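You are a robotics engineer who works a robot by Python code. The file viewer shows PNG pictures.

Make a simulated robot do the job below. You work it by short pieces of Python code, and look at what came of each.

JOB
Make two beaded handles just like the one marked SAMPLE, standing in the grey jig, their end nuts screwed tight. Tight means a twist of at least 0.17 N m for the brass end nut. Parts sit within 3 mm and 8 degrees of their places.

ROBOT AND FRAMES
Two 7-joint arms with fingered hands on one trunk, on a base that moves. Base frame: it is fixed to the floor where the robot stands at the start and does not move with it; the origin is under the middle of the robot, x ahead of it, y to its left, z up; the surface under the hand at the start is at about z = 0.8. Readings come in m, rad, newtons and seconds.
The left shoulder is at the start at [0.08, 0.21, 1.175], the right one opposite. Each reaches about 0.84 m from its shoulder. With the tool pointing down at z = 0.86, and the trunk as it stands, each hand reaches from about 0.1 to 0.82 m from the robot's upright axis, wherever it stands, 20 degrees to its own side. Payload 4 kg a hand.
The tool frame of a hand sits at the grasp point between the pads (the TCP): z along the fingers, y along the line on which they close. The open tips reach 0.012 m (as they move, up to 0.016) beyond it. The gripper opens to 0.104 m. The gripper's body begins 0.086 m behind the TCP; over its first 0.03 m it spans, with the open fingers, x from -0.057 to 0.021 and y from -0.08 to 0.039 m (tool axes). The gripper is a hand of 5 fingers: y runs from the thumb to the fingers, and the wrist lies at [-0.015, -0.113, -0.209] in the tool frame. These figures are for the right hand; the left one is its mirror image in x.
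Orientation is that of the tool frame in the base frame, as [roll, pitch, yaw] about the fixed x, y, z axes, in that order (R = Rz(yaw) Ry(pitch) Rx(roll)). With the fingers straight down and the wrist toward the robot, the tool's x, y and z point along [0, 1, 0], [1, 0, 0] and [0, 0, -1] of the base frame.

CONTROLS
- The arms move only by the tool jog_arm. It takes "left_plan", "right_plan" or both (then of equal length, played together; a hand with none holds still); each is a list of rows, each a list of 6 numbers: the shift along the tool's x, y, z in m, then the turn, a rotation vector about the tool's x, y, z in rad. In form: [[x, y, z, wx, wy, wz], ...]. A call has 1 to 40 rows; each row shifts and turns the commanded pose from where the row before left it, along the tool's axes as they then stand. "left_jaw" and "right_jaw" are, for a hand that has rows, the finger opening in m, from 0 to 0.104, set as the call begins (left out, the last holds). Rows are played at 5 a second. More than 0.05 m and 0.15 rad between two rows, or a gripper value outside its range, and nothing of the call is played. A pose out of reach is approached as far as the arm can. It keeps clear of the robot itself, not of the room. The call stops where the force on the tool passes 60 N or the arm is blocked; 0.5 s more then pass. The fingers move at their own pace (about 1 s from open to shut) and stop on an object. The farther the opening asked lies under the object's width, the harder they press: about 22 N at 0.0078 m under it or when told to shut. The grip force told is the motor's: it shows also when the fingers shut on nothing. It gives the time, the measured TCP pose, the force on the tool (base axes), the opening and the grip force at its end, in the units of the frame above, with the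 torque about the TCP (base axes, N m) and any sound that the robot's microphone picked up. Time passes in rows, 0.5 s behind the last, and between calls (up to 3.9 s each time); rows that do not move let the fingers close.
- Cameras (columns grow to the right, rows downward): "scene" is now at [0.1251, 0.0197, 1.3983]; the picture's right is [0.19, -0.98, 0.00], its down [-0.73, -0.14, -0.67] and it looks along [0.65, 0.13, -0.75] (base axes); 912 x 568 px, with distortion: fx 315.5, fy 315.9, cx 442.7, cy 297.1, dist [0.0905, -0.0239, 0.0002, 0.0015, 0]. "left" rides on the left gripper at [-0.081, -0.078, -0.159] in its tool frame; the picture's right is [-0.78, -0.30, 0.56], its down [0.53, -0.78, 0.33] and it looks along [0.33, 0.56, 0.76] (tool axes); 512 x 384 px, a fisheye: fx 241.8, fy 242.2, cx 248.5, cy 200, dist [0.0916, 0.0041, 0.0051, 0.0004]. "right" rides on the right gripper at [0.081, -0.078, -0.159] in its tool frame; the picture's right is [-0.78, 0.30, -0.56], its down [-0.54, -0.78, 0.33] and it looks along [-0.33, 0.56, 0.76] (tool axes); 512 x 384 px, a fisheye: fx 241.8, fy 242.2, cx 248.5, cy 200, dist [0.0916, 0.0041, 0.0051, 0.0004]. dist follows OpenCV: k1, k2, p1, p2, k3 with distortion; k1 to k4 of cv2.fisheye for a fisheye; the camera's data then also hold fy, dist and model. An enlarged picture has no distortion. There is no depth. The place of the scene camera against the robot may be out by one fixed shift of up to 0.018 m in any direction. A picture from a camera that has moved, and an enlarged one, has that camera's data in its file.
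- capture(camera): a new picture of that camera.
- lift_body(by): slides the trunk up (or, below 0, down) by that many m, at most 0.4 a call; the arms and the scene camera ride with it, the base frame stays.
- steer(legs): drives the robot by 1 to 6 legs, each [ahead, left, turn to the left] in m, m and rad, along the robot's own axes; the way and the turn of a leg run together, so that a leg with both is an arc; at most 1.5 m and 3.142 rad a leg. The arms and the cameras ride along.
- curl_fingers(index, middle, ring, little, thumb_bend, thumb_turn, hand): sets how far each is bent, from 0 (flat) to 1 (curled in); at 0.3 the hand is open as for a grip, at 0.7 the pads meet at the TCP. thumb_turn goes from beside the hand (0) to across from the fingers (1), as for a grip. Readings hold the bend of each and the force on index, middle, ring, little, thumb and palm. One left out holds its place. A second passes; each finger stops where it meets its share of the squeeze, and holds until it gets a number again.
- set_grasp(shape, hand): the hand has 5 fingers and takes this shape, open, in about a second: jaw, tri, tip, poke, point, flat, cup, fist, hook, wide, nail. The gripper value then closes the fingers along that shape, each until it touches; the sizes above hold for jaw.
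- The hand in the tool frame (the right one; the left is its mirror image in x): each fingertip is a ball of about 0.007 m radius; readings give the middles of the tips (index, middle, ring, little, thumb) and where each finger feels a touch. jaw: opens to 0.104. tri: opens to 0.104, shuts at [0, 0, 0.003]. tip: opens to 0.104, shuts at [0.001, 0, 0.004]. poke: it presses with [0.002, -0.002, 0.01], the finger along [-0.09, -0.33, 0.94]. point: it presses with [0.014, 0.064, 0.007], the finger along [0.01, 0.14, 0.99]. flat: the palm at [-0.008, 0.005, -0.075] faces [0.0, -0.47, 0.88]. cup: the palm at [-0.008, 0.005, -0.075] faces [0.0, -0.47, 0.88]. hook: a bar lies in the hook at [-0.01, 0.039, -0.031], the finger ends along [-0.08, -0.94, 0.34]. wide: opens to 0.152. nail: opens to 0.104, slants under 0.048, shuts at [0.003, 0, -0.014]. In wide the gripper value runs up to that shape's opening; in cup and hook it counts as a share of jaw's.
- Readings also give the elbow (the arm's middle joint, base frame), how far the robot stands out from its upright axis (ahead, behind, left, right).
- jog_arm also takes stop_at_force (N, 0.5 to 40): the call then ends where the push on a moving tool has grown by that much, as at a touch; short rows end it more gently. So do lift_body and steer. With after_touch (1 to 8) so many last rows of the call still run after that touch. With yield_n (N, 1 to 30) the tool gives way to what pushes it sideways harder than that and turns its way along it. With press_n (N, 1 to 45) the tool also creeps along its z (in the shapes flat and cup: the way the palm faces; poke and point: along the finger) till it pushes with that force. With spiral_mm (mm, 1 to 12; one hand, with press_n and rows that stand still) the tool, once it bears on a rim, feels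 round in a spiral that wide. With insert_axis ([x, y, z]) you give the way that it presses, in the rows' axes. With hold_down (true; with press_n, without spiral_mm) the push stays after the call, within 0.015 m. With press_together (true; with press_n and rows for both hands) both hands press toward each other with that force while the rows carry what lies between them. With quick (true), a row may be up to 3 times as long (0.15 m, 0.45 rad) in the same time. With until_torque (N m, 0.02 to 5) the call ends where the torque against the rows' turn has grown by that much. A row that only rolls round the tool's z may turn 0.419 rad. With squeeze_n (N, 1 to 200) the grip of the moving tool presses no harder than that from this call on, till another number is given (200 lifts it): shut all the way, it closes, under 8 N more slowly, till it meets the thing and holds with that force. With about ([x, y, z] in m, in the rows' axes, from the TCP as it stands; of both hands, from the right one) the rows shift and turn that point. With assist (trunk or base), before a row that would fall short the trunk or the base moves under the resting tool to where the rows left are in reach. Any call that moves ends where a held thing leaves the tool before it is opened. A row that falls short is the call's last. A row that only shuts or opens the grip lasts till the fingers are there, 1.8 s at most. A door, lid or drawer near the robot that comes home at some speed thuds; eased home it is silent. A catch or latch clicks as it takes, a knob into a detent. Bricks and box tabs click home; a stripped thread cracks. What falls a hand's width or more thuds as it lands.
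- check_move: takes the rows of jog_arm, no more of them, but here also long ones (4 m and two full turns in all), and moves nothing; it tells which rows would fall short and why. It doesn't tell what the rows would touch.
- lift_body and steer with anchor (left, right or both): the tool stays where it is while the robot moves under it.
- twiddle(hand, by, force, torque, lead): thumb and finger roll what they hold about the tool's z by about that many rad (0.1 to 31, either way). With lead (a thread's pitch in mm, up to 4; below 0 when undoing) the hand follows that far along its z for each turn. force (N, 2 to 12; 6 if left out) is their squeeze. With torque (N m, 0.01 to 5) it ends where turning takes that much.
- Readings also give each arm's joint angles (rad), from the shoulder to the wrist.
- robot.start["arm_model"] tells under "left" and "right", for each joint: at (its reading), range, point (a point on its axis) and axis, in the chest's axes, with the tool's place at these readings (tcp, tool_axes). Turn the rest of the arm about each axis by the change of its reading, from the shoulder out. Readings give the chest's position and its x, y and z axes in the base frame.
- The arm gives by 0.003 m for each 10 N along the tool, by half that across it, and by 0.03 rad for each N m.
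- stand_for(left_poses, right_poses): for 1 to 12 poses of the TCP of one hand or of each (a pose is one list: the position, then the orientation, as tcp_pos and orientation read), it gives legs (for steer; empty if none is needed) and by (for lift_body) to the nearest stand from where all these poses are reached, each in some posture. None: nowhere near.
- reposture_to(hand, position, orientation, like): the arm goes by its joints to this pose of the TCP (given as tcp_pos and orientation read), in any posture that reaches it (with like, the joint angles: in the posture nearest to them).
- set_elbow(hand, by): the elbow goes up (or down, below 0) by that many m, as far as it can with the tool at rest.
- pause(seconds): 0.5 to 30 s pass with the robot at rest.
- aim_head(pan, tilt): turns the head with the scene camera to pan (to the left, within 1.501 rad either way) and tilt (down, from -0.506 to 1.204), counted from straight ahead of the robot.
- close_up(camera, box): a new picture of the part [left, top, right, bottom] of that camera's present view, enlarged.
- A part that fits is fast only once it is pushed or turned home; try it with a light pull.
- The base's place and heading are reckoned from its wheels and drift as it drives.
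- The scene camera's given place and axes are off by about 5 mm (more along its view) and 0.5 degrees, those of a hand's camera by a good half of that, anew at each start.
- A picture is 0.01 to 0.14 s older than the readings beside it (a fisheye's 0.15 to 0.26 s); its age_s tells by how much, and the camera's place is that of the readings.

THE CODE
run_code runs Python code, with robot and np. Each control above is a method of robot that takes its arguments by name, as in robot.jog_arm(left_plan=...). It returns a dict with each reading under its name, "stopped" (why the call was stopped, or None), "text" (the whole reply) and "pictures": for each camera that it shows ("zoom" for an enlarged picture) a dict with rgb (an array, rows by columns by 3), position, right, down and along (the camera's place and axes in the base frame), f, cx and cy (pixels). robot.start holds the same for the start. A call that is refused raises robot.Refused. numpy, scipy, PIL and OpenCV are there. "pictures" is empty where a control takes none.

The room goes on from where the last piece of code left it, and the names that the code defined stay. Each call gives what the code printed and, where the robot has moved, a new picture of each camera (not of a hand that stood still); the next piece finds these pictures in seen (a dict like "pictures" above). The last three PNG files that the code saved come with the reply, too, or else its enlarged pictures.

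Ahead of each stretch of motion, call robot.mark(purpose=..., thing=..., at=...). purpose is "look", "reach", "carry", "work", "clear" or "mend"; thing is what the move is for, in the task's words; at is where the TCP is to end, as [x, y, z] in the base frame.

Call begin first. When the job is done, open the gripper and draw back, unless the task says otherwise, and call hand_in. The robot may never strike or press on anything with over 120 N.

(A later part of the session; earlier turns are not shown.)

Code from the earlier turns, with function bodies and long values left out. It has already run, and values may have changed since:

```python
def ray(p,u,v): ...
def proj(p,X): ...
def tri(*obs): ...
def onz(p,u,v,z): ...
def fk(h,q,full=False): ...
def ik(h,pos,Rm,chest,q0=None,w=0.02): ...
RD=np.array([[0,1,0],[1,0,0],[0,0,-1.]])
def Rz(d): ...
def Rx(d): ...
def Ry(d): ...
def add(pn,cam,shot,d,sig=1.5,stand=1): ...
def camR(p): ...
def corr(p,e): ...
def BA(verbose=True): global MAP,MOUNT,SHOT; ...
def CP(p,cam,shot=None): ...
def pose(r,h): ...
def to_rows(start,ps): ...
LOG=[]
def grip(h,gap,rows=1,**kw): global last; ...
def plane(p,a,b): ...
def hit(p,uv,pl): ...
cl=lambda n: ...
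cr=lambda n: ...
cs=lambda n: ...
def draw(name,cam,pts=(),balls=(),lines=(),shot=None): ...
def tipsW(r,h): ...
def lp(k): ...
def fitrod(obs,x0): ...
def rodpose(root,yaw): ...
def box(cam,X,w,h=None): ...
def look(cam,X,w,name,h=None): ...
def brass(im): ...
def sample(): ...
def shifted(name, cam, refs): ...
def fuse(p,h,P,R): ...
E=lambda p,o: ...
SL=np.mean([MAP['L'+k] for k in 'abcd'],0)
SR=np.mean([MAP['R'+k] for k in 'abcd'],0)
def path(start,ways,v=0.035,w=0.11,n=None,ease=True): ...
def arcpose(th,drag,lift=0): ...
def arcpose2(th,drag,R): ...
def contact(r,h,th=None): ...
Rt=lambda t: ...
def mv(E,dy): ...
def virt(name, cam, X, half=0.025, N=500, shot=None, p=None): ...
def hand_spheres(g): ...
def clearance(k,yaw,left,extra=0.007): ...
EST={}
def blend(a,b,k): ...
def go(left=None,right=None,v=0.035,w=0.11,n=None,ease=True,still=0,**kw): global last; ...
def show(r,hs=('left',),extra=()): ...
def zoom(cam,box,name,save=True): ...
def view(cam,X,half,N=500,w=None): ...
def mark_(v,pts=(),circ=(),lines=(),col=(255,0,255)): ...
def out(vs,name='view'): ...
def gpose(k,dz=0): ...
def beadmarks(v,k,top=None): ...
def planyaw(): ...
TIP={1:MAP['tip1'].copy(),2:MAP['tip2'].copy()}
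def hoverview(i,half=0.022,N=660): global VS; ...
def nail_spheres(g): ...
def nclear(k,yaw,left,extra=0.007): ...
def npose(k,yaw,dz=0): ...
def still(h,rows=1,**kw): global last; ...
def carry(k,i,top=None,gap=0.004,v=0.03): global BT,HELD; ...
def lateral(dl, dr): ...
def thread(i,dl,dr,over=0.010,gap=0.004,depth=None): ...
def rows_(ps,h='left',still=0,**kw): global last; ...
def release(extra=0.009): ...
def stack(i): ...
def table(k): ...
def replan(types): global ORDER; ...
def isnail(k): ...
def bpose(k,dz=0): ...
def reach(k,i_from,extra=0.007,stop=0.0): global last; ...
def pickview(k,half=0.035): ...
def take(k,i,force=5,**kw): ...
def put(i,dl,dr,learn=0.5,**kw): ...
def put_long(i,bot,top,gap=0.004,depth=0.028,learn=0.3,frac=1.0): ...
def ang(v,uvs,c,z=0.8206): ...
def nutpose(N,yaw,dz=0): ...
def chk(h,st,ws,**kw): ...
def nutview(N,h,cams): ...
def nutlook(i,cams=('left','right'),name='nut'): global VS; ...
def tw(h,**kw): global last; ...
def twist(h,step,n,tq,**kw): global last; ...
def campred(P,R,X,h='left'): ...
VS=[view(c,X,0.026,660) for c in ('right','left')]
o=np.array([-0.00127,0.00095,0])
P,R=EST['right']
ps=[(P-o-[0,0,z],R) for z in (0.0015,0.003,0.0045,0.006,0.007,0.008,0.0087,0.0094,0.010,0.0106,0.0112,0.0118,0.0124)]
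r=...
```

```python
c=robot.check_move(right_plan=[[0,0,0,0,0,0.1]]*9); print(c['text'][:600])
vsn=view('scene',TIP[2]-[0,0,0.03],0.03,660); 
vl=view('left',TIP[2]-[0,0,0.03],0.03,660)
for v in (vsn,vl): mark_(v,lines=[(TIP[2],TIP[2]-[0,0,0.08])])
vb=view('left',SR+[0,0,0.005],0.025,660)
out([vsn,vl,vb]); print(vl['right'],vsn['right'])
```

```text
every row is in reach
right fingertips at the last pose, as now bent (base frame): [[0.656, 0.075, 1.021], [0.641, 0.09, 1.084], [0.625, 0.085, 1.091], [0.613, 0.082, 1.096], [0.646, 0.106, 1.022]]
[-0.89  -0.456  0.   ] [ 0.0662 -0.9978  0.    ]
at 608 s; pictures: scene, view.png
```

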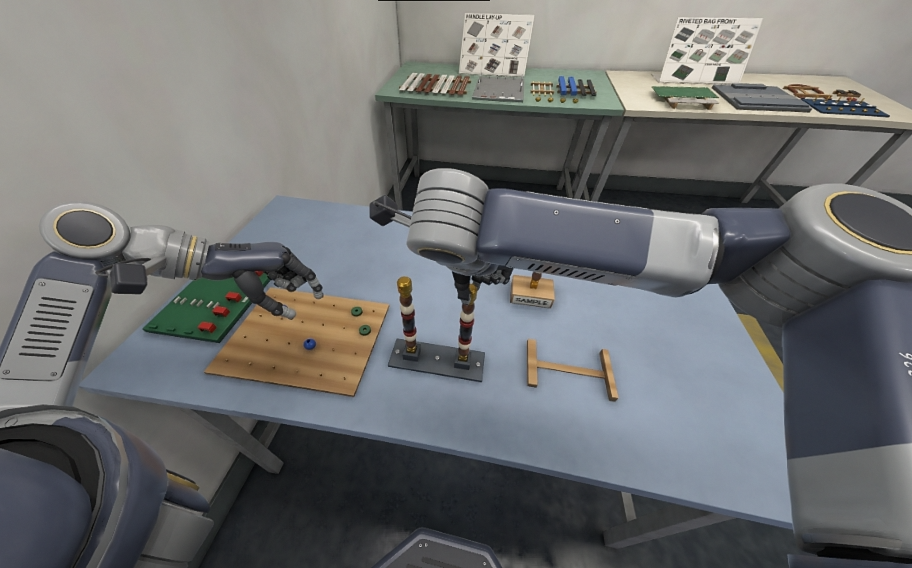

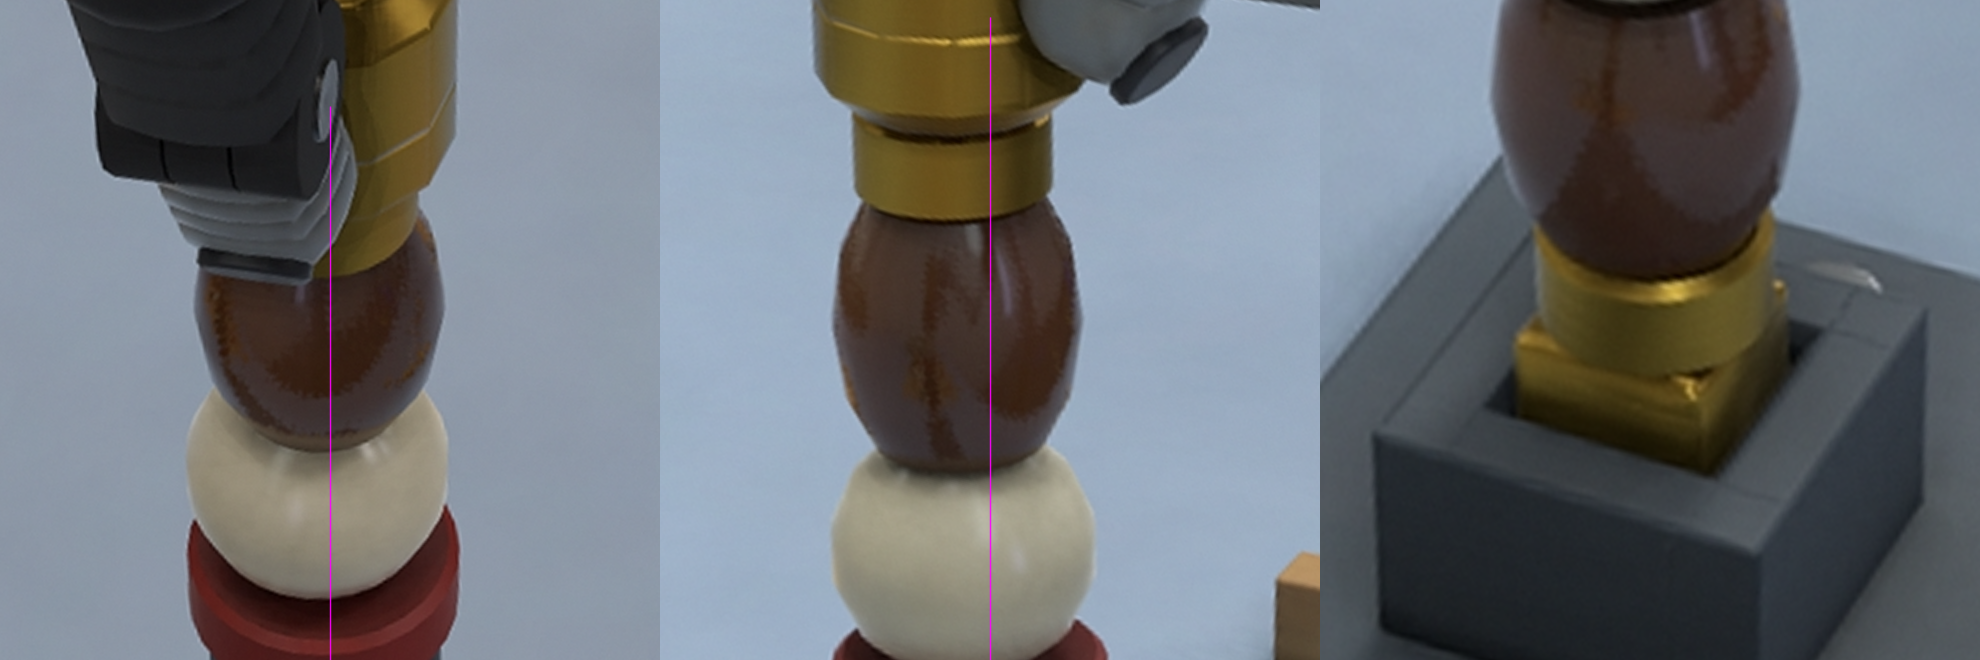

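```python
P,R=EST['right']; b=np.array([0.0016,0.0003,0]); A=P+R@b
ps=[]
for j in range(1,21):
    Rj=Rz(-np.degrees(0.045*j))@R; ps.append((A+np.array([-0.003,0,0])*min(j/4,1)-Rj@b,Rj))
r=robot.jog_arm(right_plan=to_rows((P,R),ps),until_torque=0.19); last=r; LOG.append(r); EST['right']=pose(r,'right')
print('\n'.join(l for l in r['text'].split('\n') if not l.startswith(('left_','trunk','robot x','stands','chest','head'))))
out([view('right',TIP[2]+[0,0,0.004],0.026,600),view('left',TIP[2]+[0,0,0.004],0.026,600),view('left',SR+[0,0,0.005],0.025,600)],'nut')
```

```text
clock: 612.6
right_tcp_pos: [0.6438, 0.0921, 1.0239]
right_orientation: [3.135, 0.004, 0.514]
right_force: [-0.3, -0.6, 0.9]
right_torque: [-0.02, 0.02, 0.04]
right_finger_gap: 0.0003
right_finger_force: 0.1
right_shape: tip
right_bend: [0.67, 0.93, 0.95, 0.96, 0.7, 1.0]
right_finger forces: [0.0, 0.0, 0.0, 0.0, 0.7, 0.0]
right_fingertips: [[0.0008, 0.0099, 0.0038], [-0.0084, -0.0042, -0.0474], [-0.0245, -0.0065, -0.055], [-0.0359, -0.0081, -0.0626], [-0.0001, -0.006, 0.0036]]
right_touch: [-, -, -, -, [0.006, -0.0051, 0.004]]
right_joint angles: [-0.234, 1.897, -1.82, 1.229, 1.539, -1.958, 2.396]
right_elbow: [0.5405, -0.1132, 1.2774]
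right joints allow a turn about the tool's z of: [0.524, -4.014]
stopped in row 17 (right hand): the held thing left the tool; the commanded pose is now the measured one
at 613 s; pictures: scene, right, nut.png
```

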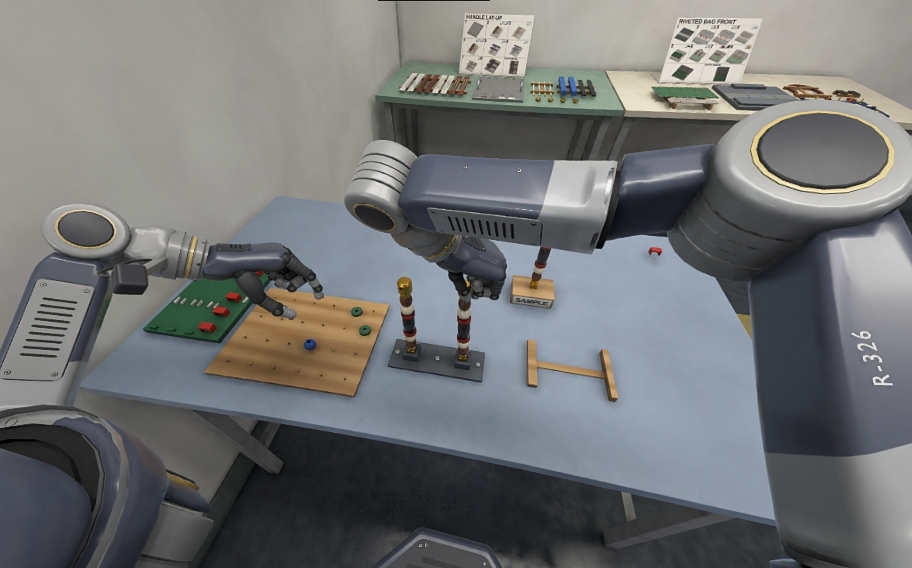

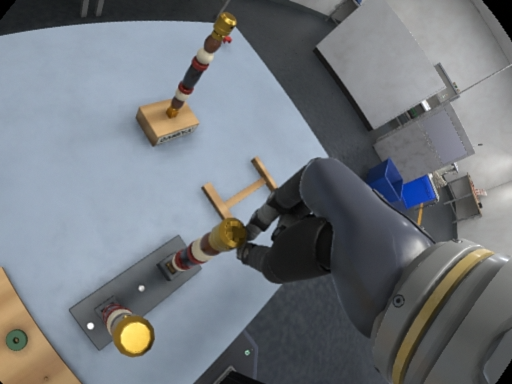

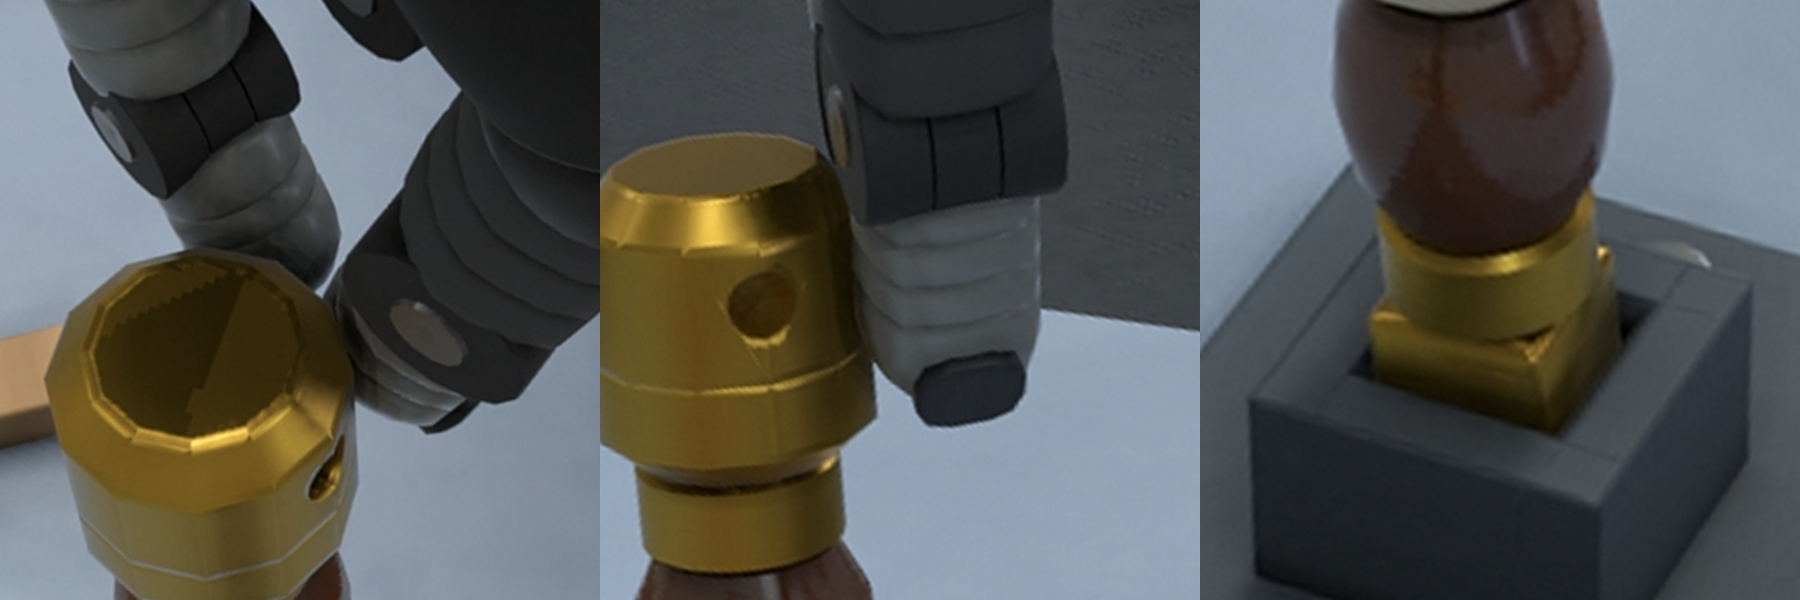

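```python
robot.mark(purpose='mend',thing='right handle, whose nut slipped out of the pinch',at=list(map(float,EST['right'][0])))
r=grip('right',0.046,rows=3)
def st2(name='nut'):
    global VS
    VS=[view('right',TIP[2]+[0,0,0.004],0.035,600),view('left',TIP[2]+[0,0,0.004],0.035,600),view('left',SR+[0,0,0.005],0.025,600)]
    for v in VS[:2]: mark_(v,circ=[(TIP[2]+[0,0,0.0172],0.009)],col=(0,255,0))
    out(VS,name)
st2()
```

```text
t 614.2 stopped None
  right pos [0.6439, 0.0923, 1.0237] F [-0.6, 0.8, 0.0] T [0.02, -0.03, -0.02] gap 0.0433 gf 0.1 ff [0.0, 0.0, 0.1, 0.0, 0.0, 0.1]
    right_mean force [-0.35, 0.17, 0.11]
    right_fingertips [[0.0001, 0.0289, 0.0041], [-0.0084, -0.0042, -0.0474], [-0.0245, -0.0065, -0.055], [-0.0359, -0.0081, -0.0626], [-0.0003, -0.0308, 0.0024]]
at 614 s; pictures: scene, right, nut.png
```

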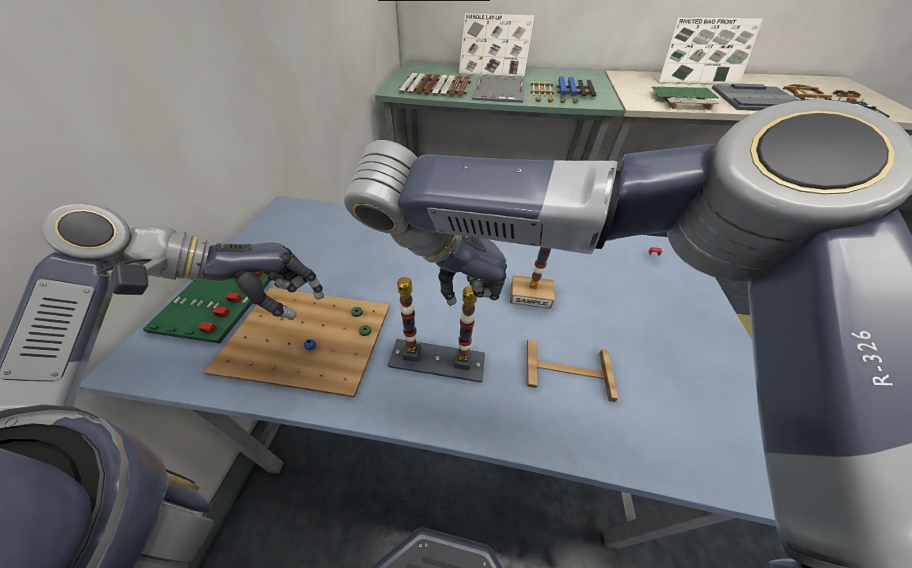

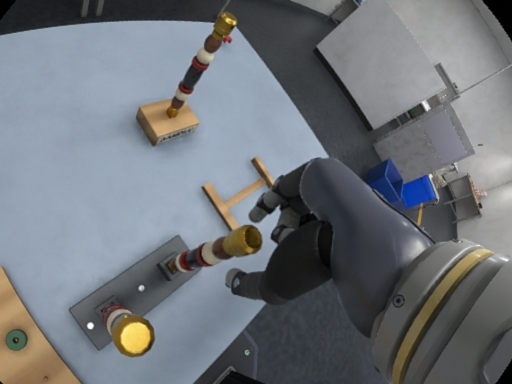

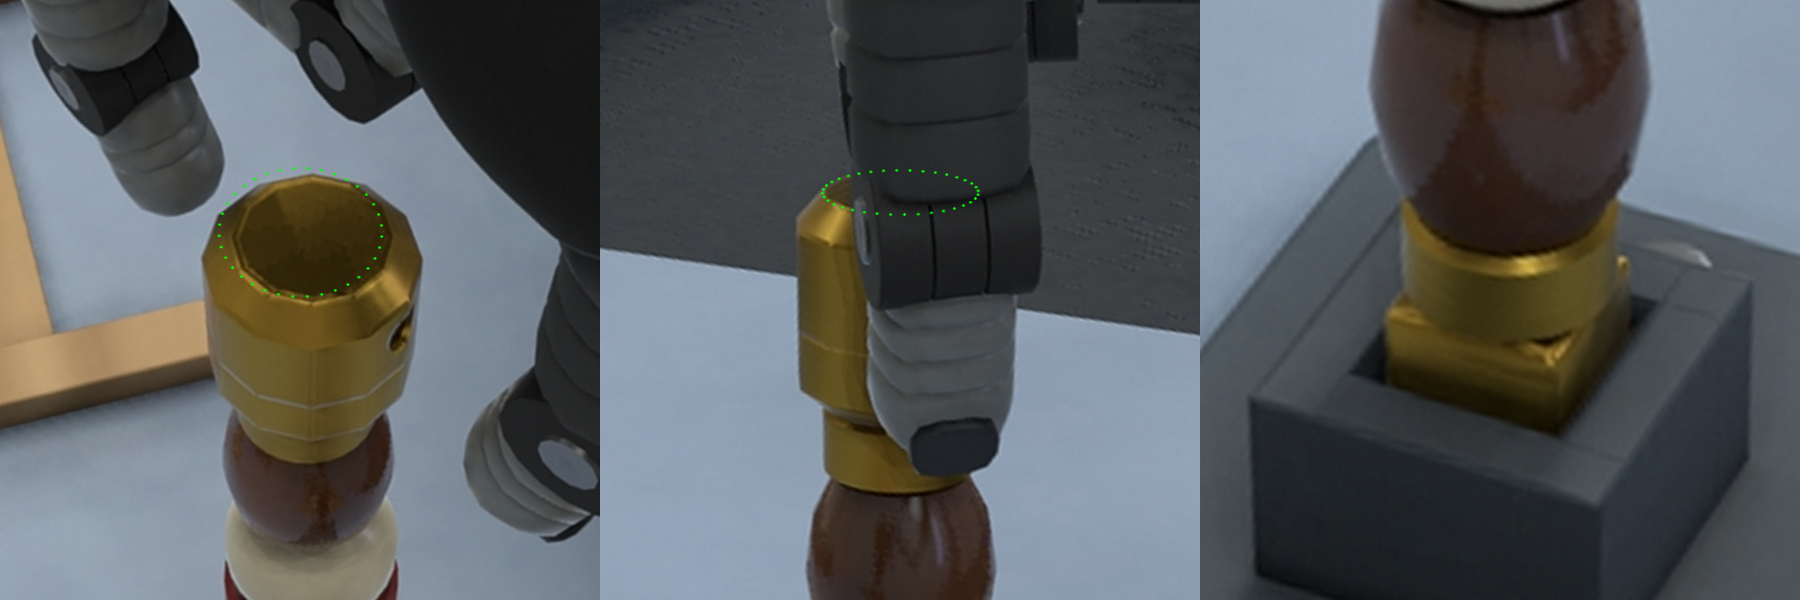

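```python
print('view az',np.degrees(np.arctan2(VS[0]['along'][1],VS[0]['along'][0])))
AX=np.array([0.649,0.0913]); YW=28.5
P,R=EST['right']
robot.mark(purpose='mend',thing='regrip the brass end nut on the right rod',at=[0.649,0.0913,1.0235])
r=go(right=[(np.r_[0.647,0.092,1.045],Rz(-48)@RD),(np.r_[AX,1.062],Rz(-10)@RD),(np.r_[AX,1.062],Rz(YW)@RD)],v=0.02,w=0.13,ease='cos')
last=robot.set_grasp(shape='tri',hand='right'); print(last['right_fingertips'],last['right_finger_gap'])
st2()
```

```text
view az -104.70064340744895
t 618.2 stopped None
  right pos [0.6503, 0.091, 1.0633] F [1.4, 0.7, 0.0] T [0.0, 0.01, 0.0] gap 0.0433 gf 0.1 ff [0.0, 0.0, 0.0, 0.1, 0.1, 0.0]
   err right [ 1.3 -0.3  1.3] [0.16 0.19 0.1 ] 
[[0.0086, 0.0582, 0.0026], [-0.009, 0.0533, 0.0044], [-0.0245, -0.0065, -0.055], [-0.0359, -0.0081, -0.0626], [0.0006, -0.059, 0.0024]] 0.0957
at 620 s; pictures: scene, right, nut.png
```

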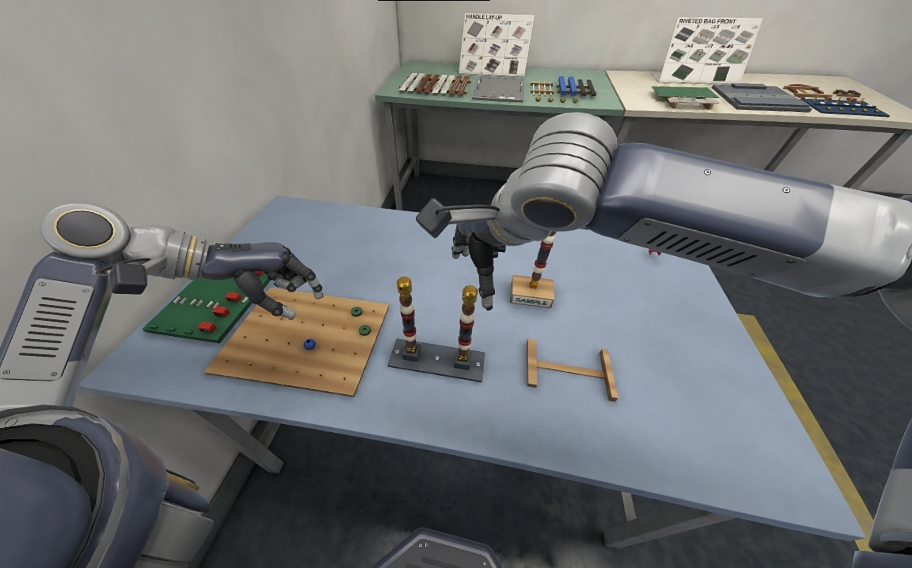

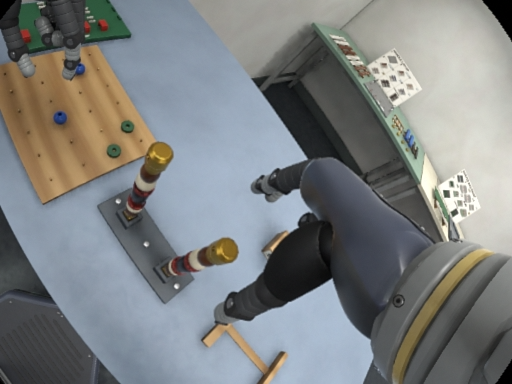

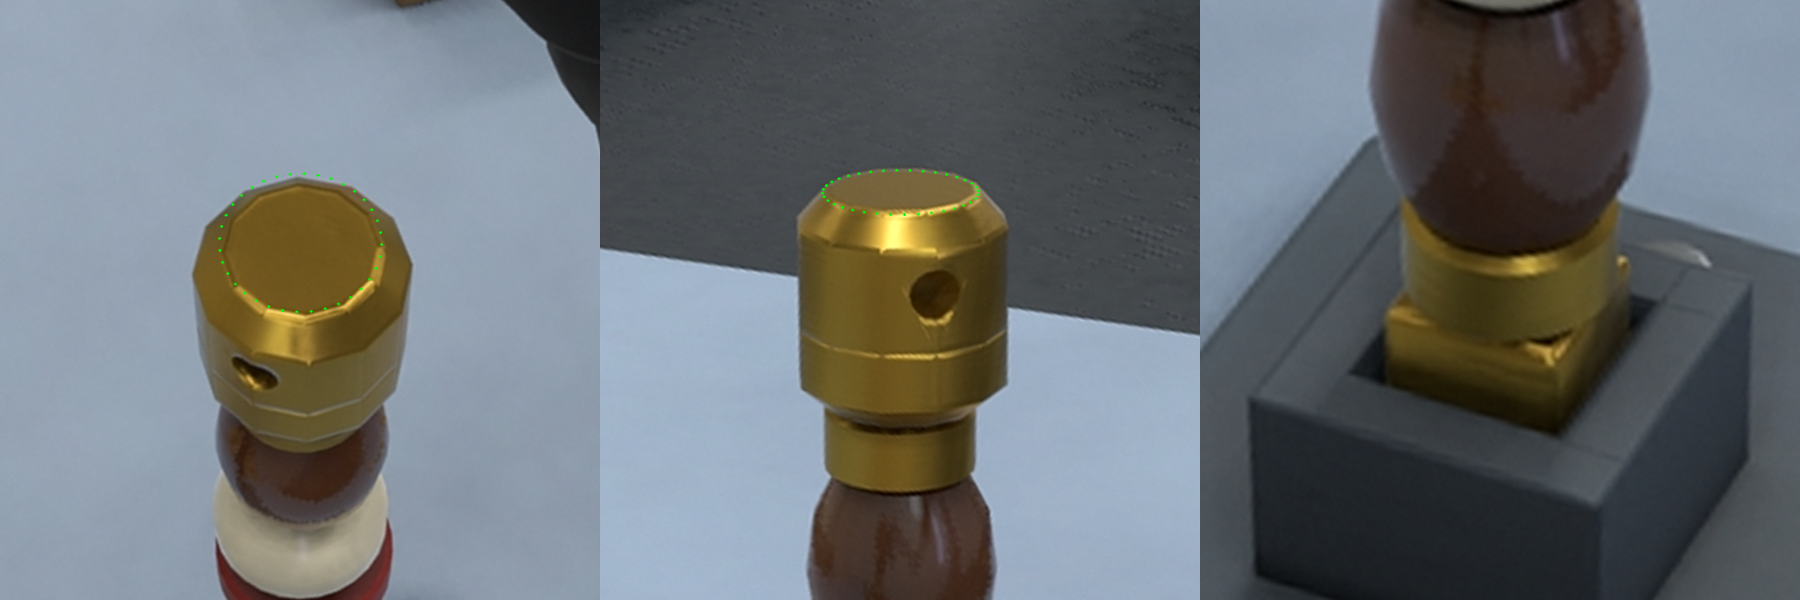

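```python
R=Rz(YW)@RD; e=np.r_[0.6488,0.0916,1.0235]-R@[0,0.0003,0]
r=go(right=[(e,R)],v=0.012,ease='cos',still=2,right_jaw=0.036); print(r['right_fingertips'])
a=[view(c,TIP[2]+[0,0,0.004],0.035,450) for c in ('right','left')]
r=grip('right',0.0,rows=3,squeeze_n=200)
b_=[view(c,TIP[2]+[0,0,0.004],0.035,450) for c in ('right','left')]
for v in a+b_: mark_(v,circ=[(TIP[2]+[0,0,0.0172],0.009)],col=(0,255,0))
out(a+b_,'nut')
```

```text
t 624.0 stopped None
  right pos [0.6501, 0.0911, 1.0242] F [0.3, 0.0, 0.2] T [-0.01, -0.01, -0.03] gap 0.0339 gf 0.1 ff [0.1, 0.0, 0.1, 0.0, 0.0, 0.0]
    right_mean force [0.02, -0.19, 0.18]
   err right [ 1.6 -0.4  0.7] [ 0.29  0.19 -0.13] 
[[0.0085, 0.0245, 0.0044], [-0.0089, 0.0253, 0.004], [-0.0245, -0.0065, -0.055], [-0.0359, -0.0081, -0.0626], [0.0002, -0.0254, 0.0028]]
t 625.9 stopped None
  right pos [0.6501, 0.0911, 1.024] F [0.4, 0.6, -0.1] T [0.03, -0.03, -0.01] gap 0.0152 gf 19.0 ff [10.9, 8.4, 0.0, 0.0, 18.4, 0.0]
    right_mean force [0.03, -0.13, 0.19]
    right_fingertips [[0.0102, 0.015, 0.0039], [-0.0095, 0.0144, 0.0026], [-0.0248, -0.0077, -0.063], [-0.036, -0.0065, -0.0674], [-0.0003, -0.0153, 0.0031]]
    right_touch [[0.0071, 0.0119, 0.0048], [-0.006, 0.0113, 0.0044], None, None, [0.0006, -0.0109, 0.003]]
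at 626 s; pictures: scene, right, nut.png
```

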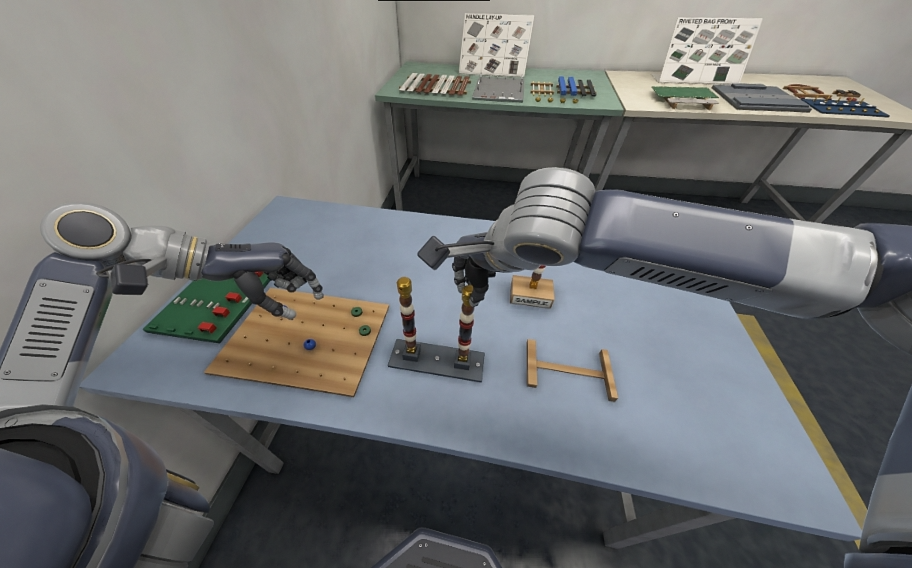

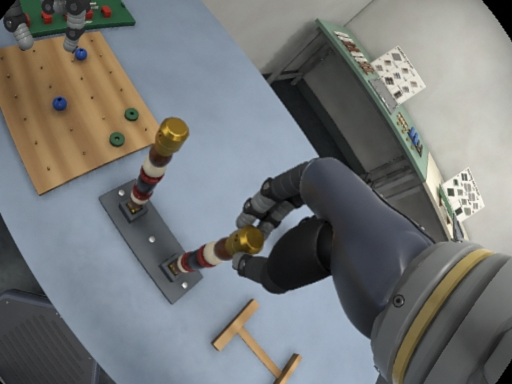

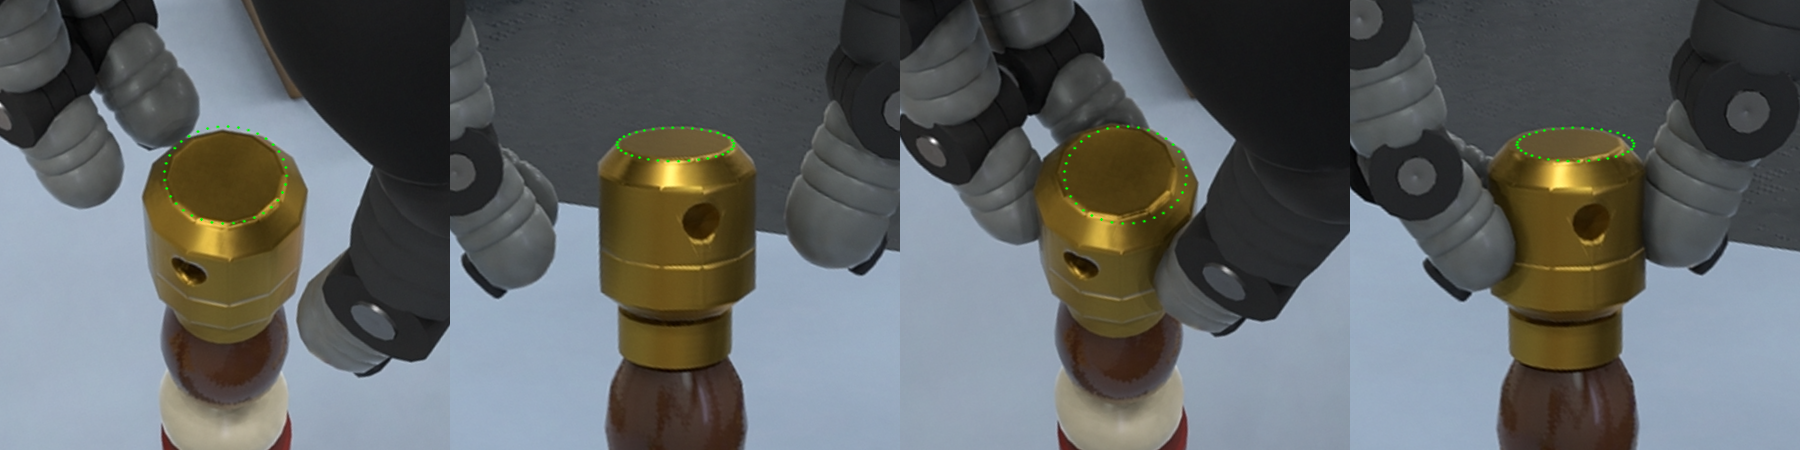

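```python
robot.mark(purpose='work',thing='tighten the brass end nut on the right rod',at=list(map(float,EST['right'][0])))
r=twist('right',0.035,18,0.2,about=[0.0005,0.0008,0])
out([view('right',TIP[2]+[0,0,0.004],0.03,600),view('left',TIP[2]+[0,0,0.004],0.03,600),view('left',SR+[0,0,0.005],0.025,600)],'nut')
```

```text
clock: 632.5
right_tcp_pos: [0.649, 0.0923, 1.024]
right_orientation: [-3.142, 0.001, 1.447]
right_force: [-0.4, -0.1, -0.5]
right_torque: [-0.01, 0.01, 0.18]
right_finger_gap: 0.0136
right_finger_force: 22.2
right_shape: tri
right_bend: [0.63, 0.66, 1.0, 1.0, 0.64, 1.0]
right_finger forces: [16.4, 8.8, 0.0, 0.0, 21.8, 0.0]
right_fingertips: [[0.01, 0.0148, 0.0043], [-0.0095, 0.0144, 0.0026], [-0.0251, -0.004, -0.0659], [-0.0368, -0.0051, -0.0715], [0.0005, -0.0165, 0.0031]]
right_touch: [[0.0082, 0.0116, 0.0038], [-0.0053, 0.0097, 0.0049], -, -, [0.002, -0.0126, 0.0029]]
right_joint angles: [0.103, 1.827, -1.58, 1.674, 1.18, -1.614, 1.686]
right_elbow: [0.5494, -0.2094, 1.2486]
right joints allow a turn about the tool's z of: [1.396, -3.142]
at 633 s; pictures: scene, right, nut.png
```

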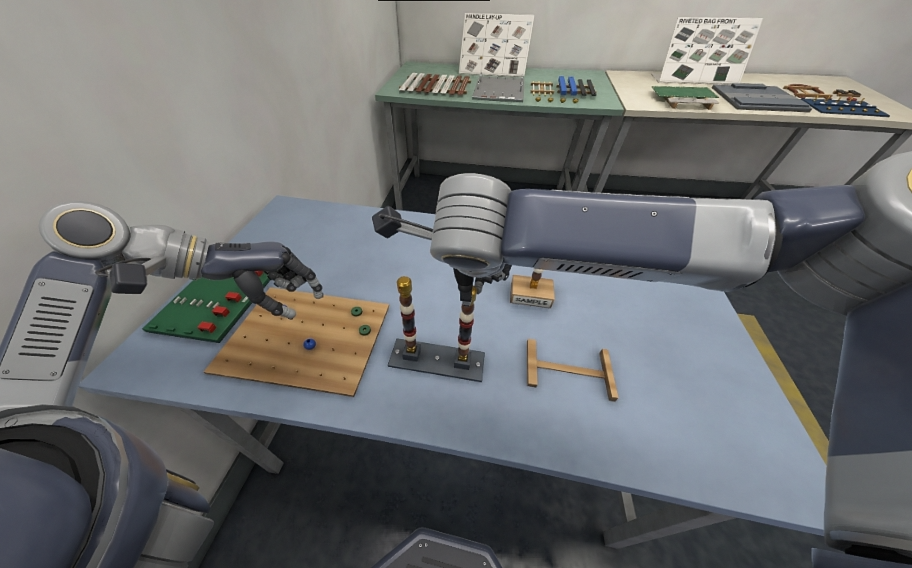

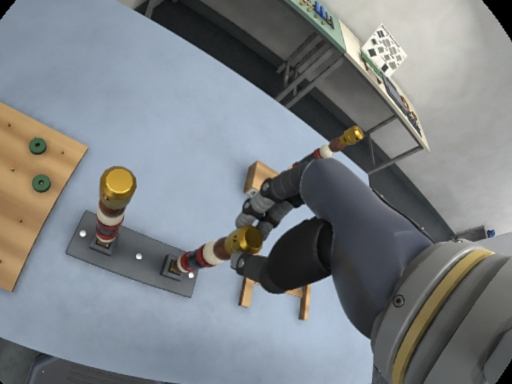

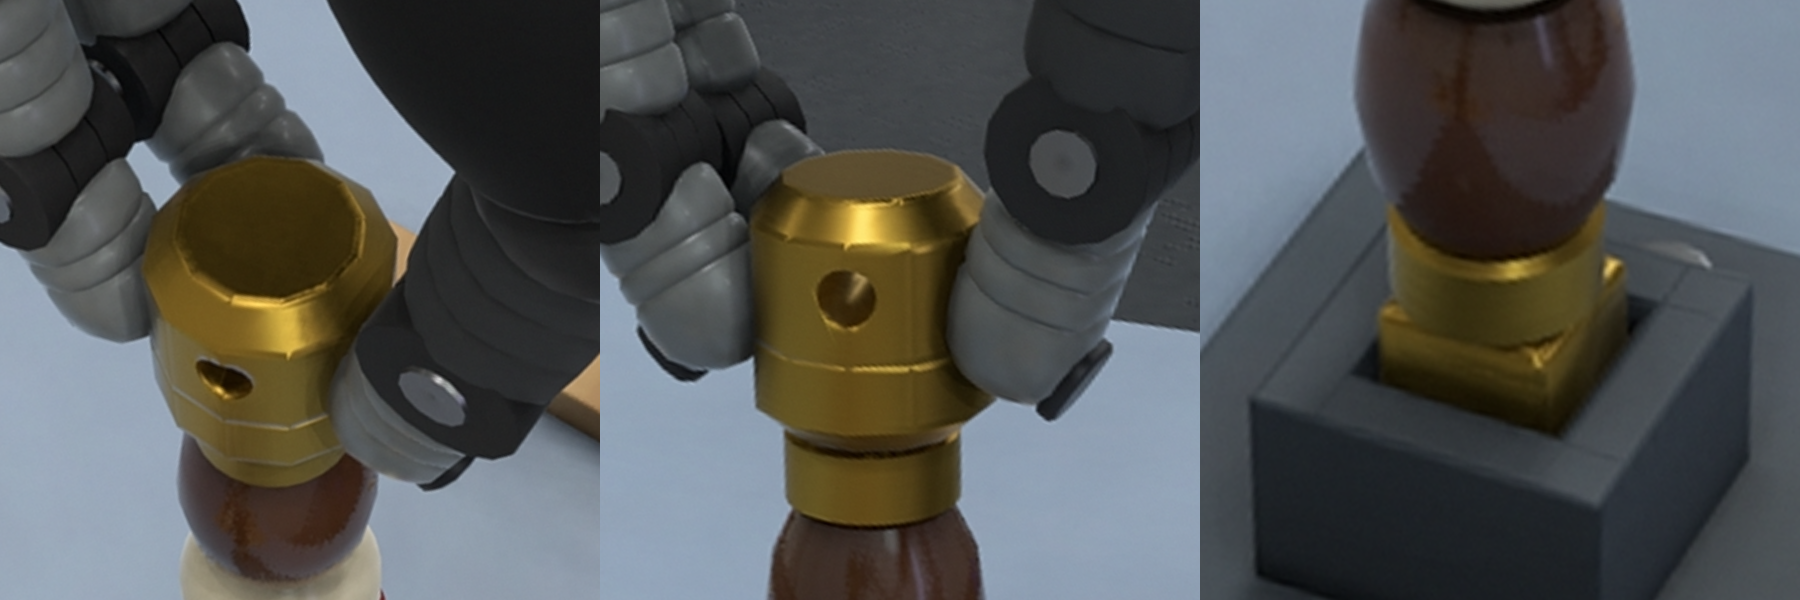

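```python
r=twist('right',0.03,9,0.07,about=[0.0005,0.0008,0])
Ts=[r['right_torque']]
for j in range(3):
    r=robot.pause(seconds=0.5); last=r; Ts.append(r['right_torque']); print(r['clock'],r['right_torque'],r.get('heard'))
print(np.mean(Ts,0))
out([view('right',TIP[2]+[0,0,0.004],0.03,600),view('left',TIP[2]+[0,0,0.004],0.03,600),view('left',SR+[0,0,0.005],0.025,600)],'nut')
```

```text
clock: 634.8
right_tcp_pos: [0.6491, 0.0928, 1.024]
right_orientation: [-3.14, -0.005, 1.177]
right_force: [-1.4, 0.5, -0.5]
right_torque: [0.0, 0.01, 0.24]
right_finger_gap: 0.0137
right_finger_force: 22.1
right_shape: tri
right_bend: [0.63, 0.65, 1.0, 1.0, 0.64, 1.0]
right_finger forces: [17.8, 9.9, 0.0, 0.1, 20.7, 0.0]
right_fingertips: [[0.0081, 0.0144, 0.0035], [-0.0095, 0.0144, 0.0026], [-0.0251, -0.004, -0.0659], [-0.0368, -0.0051, -0.0715], [0.0005, -0.0165, 0.0031]]
right_touch: [[0.0069, 0.0121, 0.0039], [-0.0052, 0.0107, 0.0048], -, -, [0.0008, -0.0114, 0.0028]]
right_joint angles: [0.002, 1.813, -1.593, 1.573, 1.206, -1.778, 1.904]
right_elbow: [0.5523, -0.1825, 1.2457]
right joints allow a turn about the tool's z of: [1.222, -3.316]
635.3 [-0.01, -0.05, 0.24] None
635.9 [0.02, -0.01, 0.2] None
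636.4 [-0.01, -0.03, 0.19] None
[ 0.     -0.02    0.2175]
at 636 s; pictures: scene, right, nut.png
```

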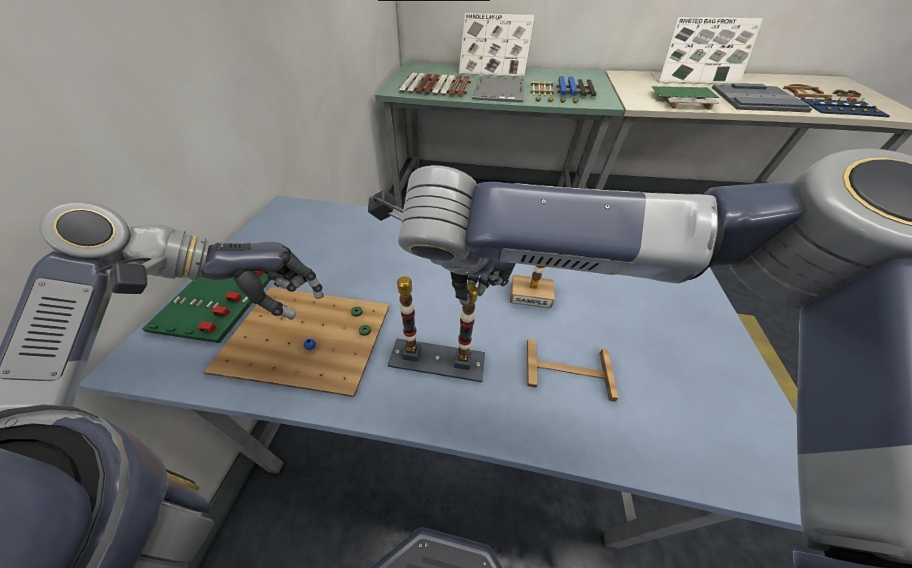

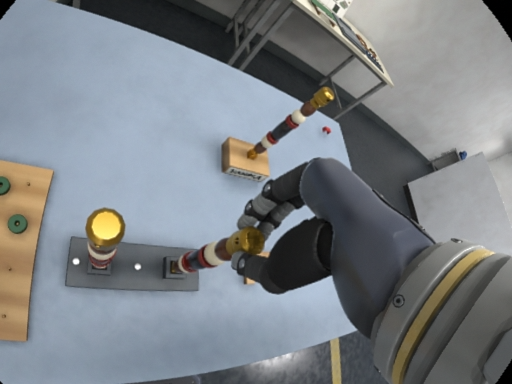

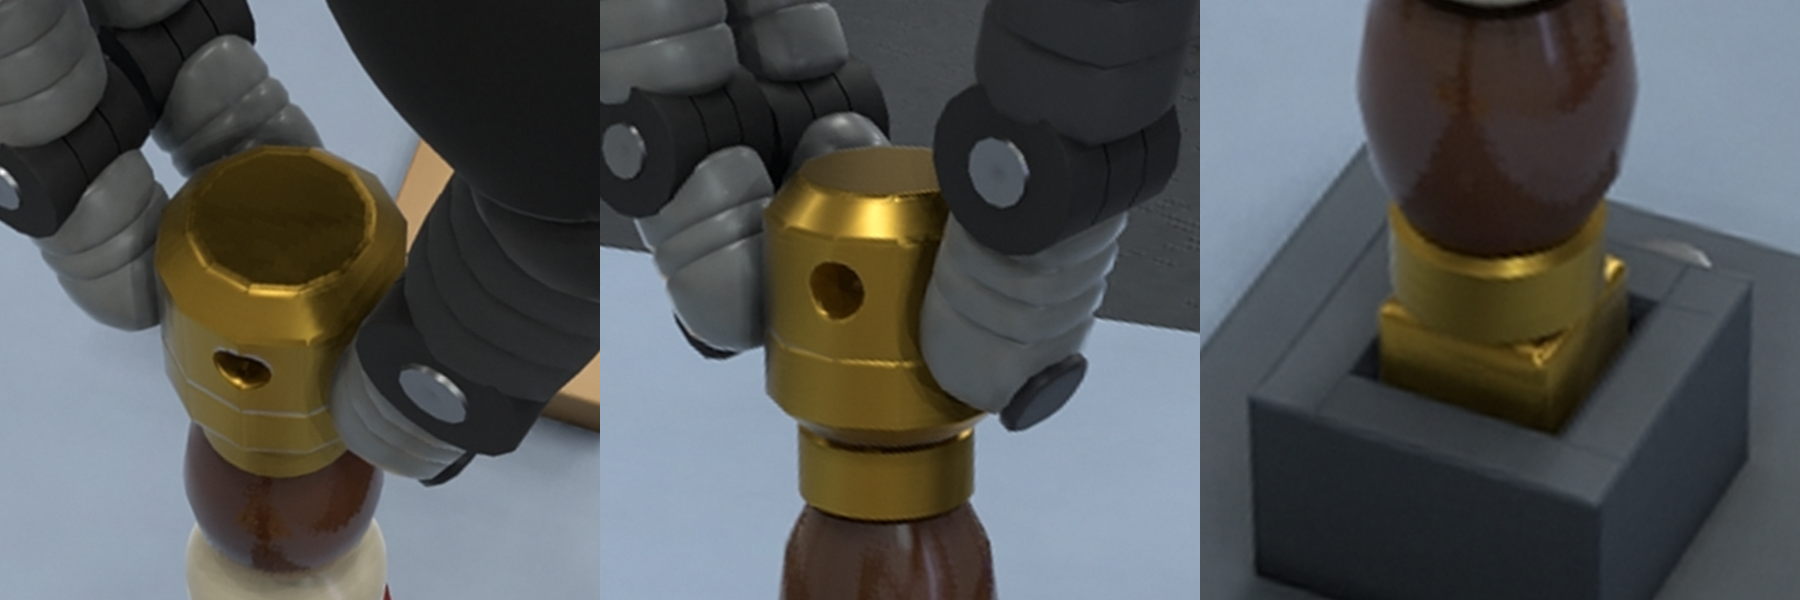

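```python
RE=(np.array([0.56,-0.16,1.06]),Rz(15)@RD); P,R=EST['right']
robot.mark(purpose='clear',thing='finished right handle',at=list(map(float,RE[0])))
r=grip('right',0.042,rows=1)
r=go(right=[(P+[0,0,0.03],R),(np.array([0.635,0.04,1.075]),Rz(-10)@RD),RE],v=0.032,ease='cos')
SM=np.array([0.885,-0.048,0.945])
out([view('scene',SL+[0,0,0.1],0.13,600),view('scene',SR+[0,0,0.1],0.13,600),view('scene',SM,0.13,600)],'final_scene')
out([view('left',SL+[0,0,0.1],0.13,600),view('left',SR+[0,0,0.1],0.13,600),view('left',SM,0.13,600)],'final_left')
```

```text
t 637.9 stopped None
  right pos [0.6502, 0.0922, 1.0245] F [0.7, 0.5, 0.1] T [0.0, -0.02, -0.01] gap 0.042 gf 0.1 ff [0.0, 0.1, 0.0, 0.0, 0.0, 0.0]
    right_mean force [-0.12, 0.13, -0.01]
    right_fingertips [[0.0088, 0.0279, 0.0042], [-0.0085, 0.0281, 0.0038], [-0.0251, -0.0071, -0.0567], [-0.0372, -0.0076, -0.0632], [-0.0004, -0.0292, 0.0029]]
t 641.6 stopped None
  right pos [0.5594, -0.1596, 1.0619] F [-0.3, 0.3, 0.0] T [0.01, 0.04, 0.01] gap 0.042 gf 0.1 ff [0.0, 0.1, 0.1, 0.1, 0.1, 0.0]
   err right [-0.6  0.4  1.9] [-0.06  0.02 -0.21]
at 642 s; pictures: scene, right, final_scene.png, final_left.png
```

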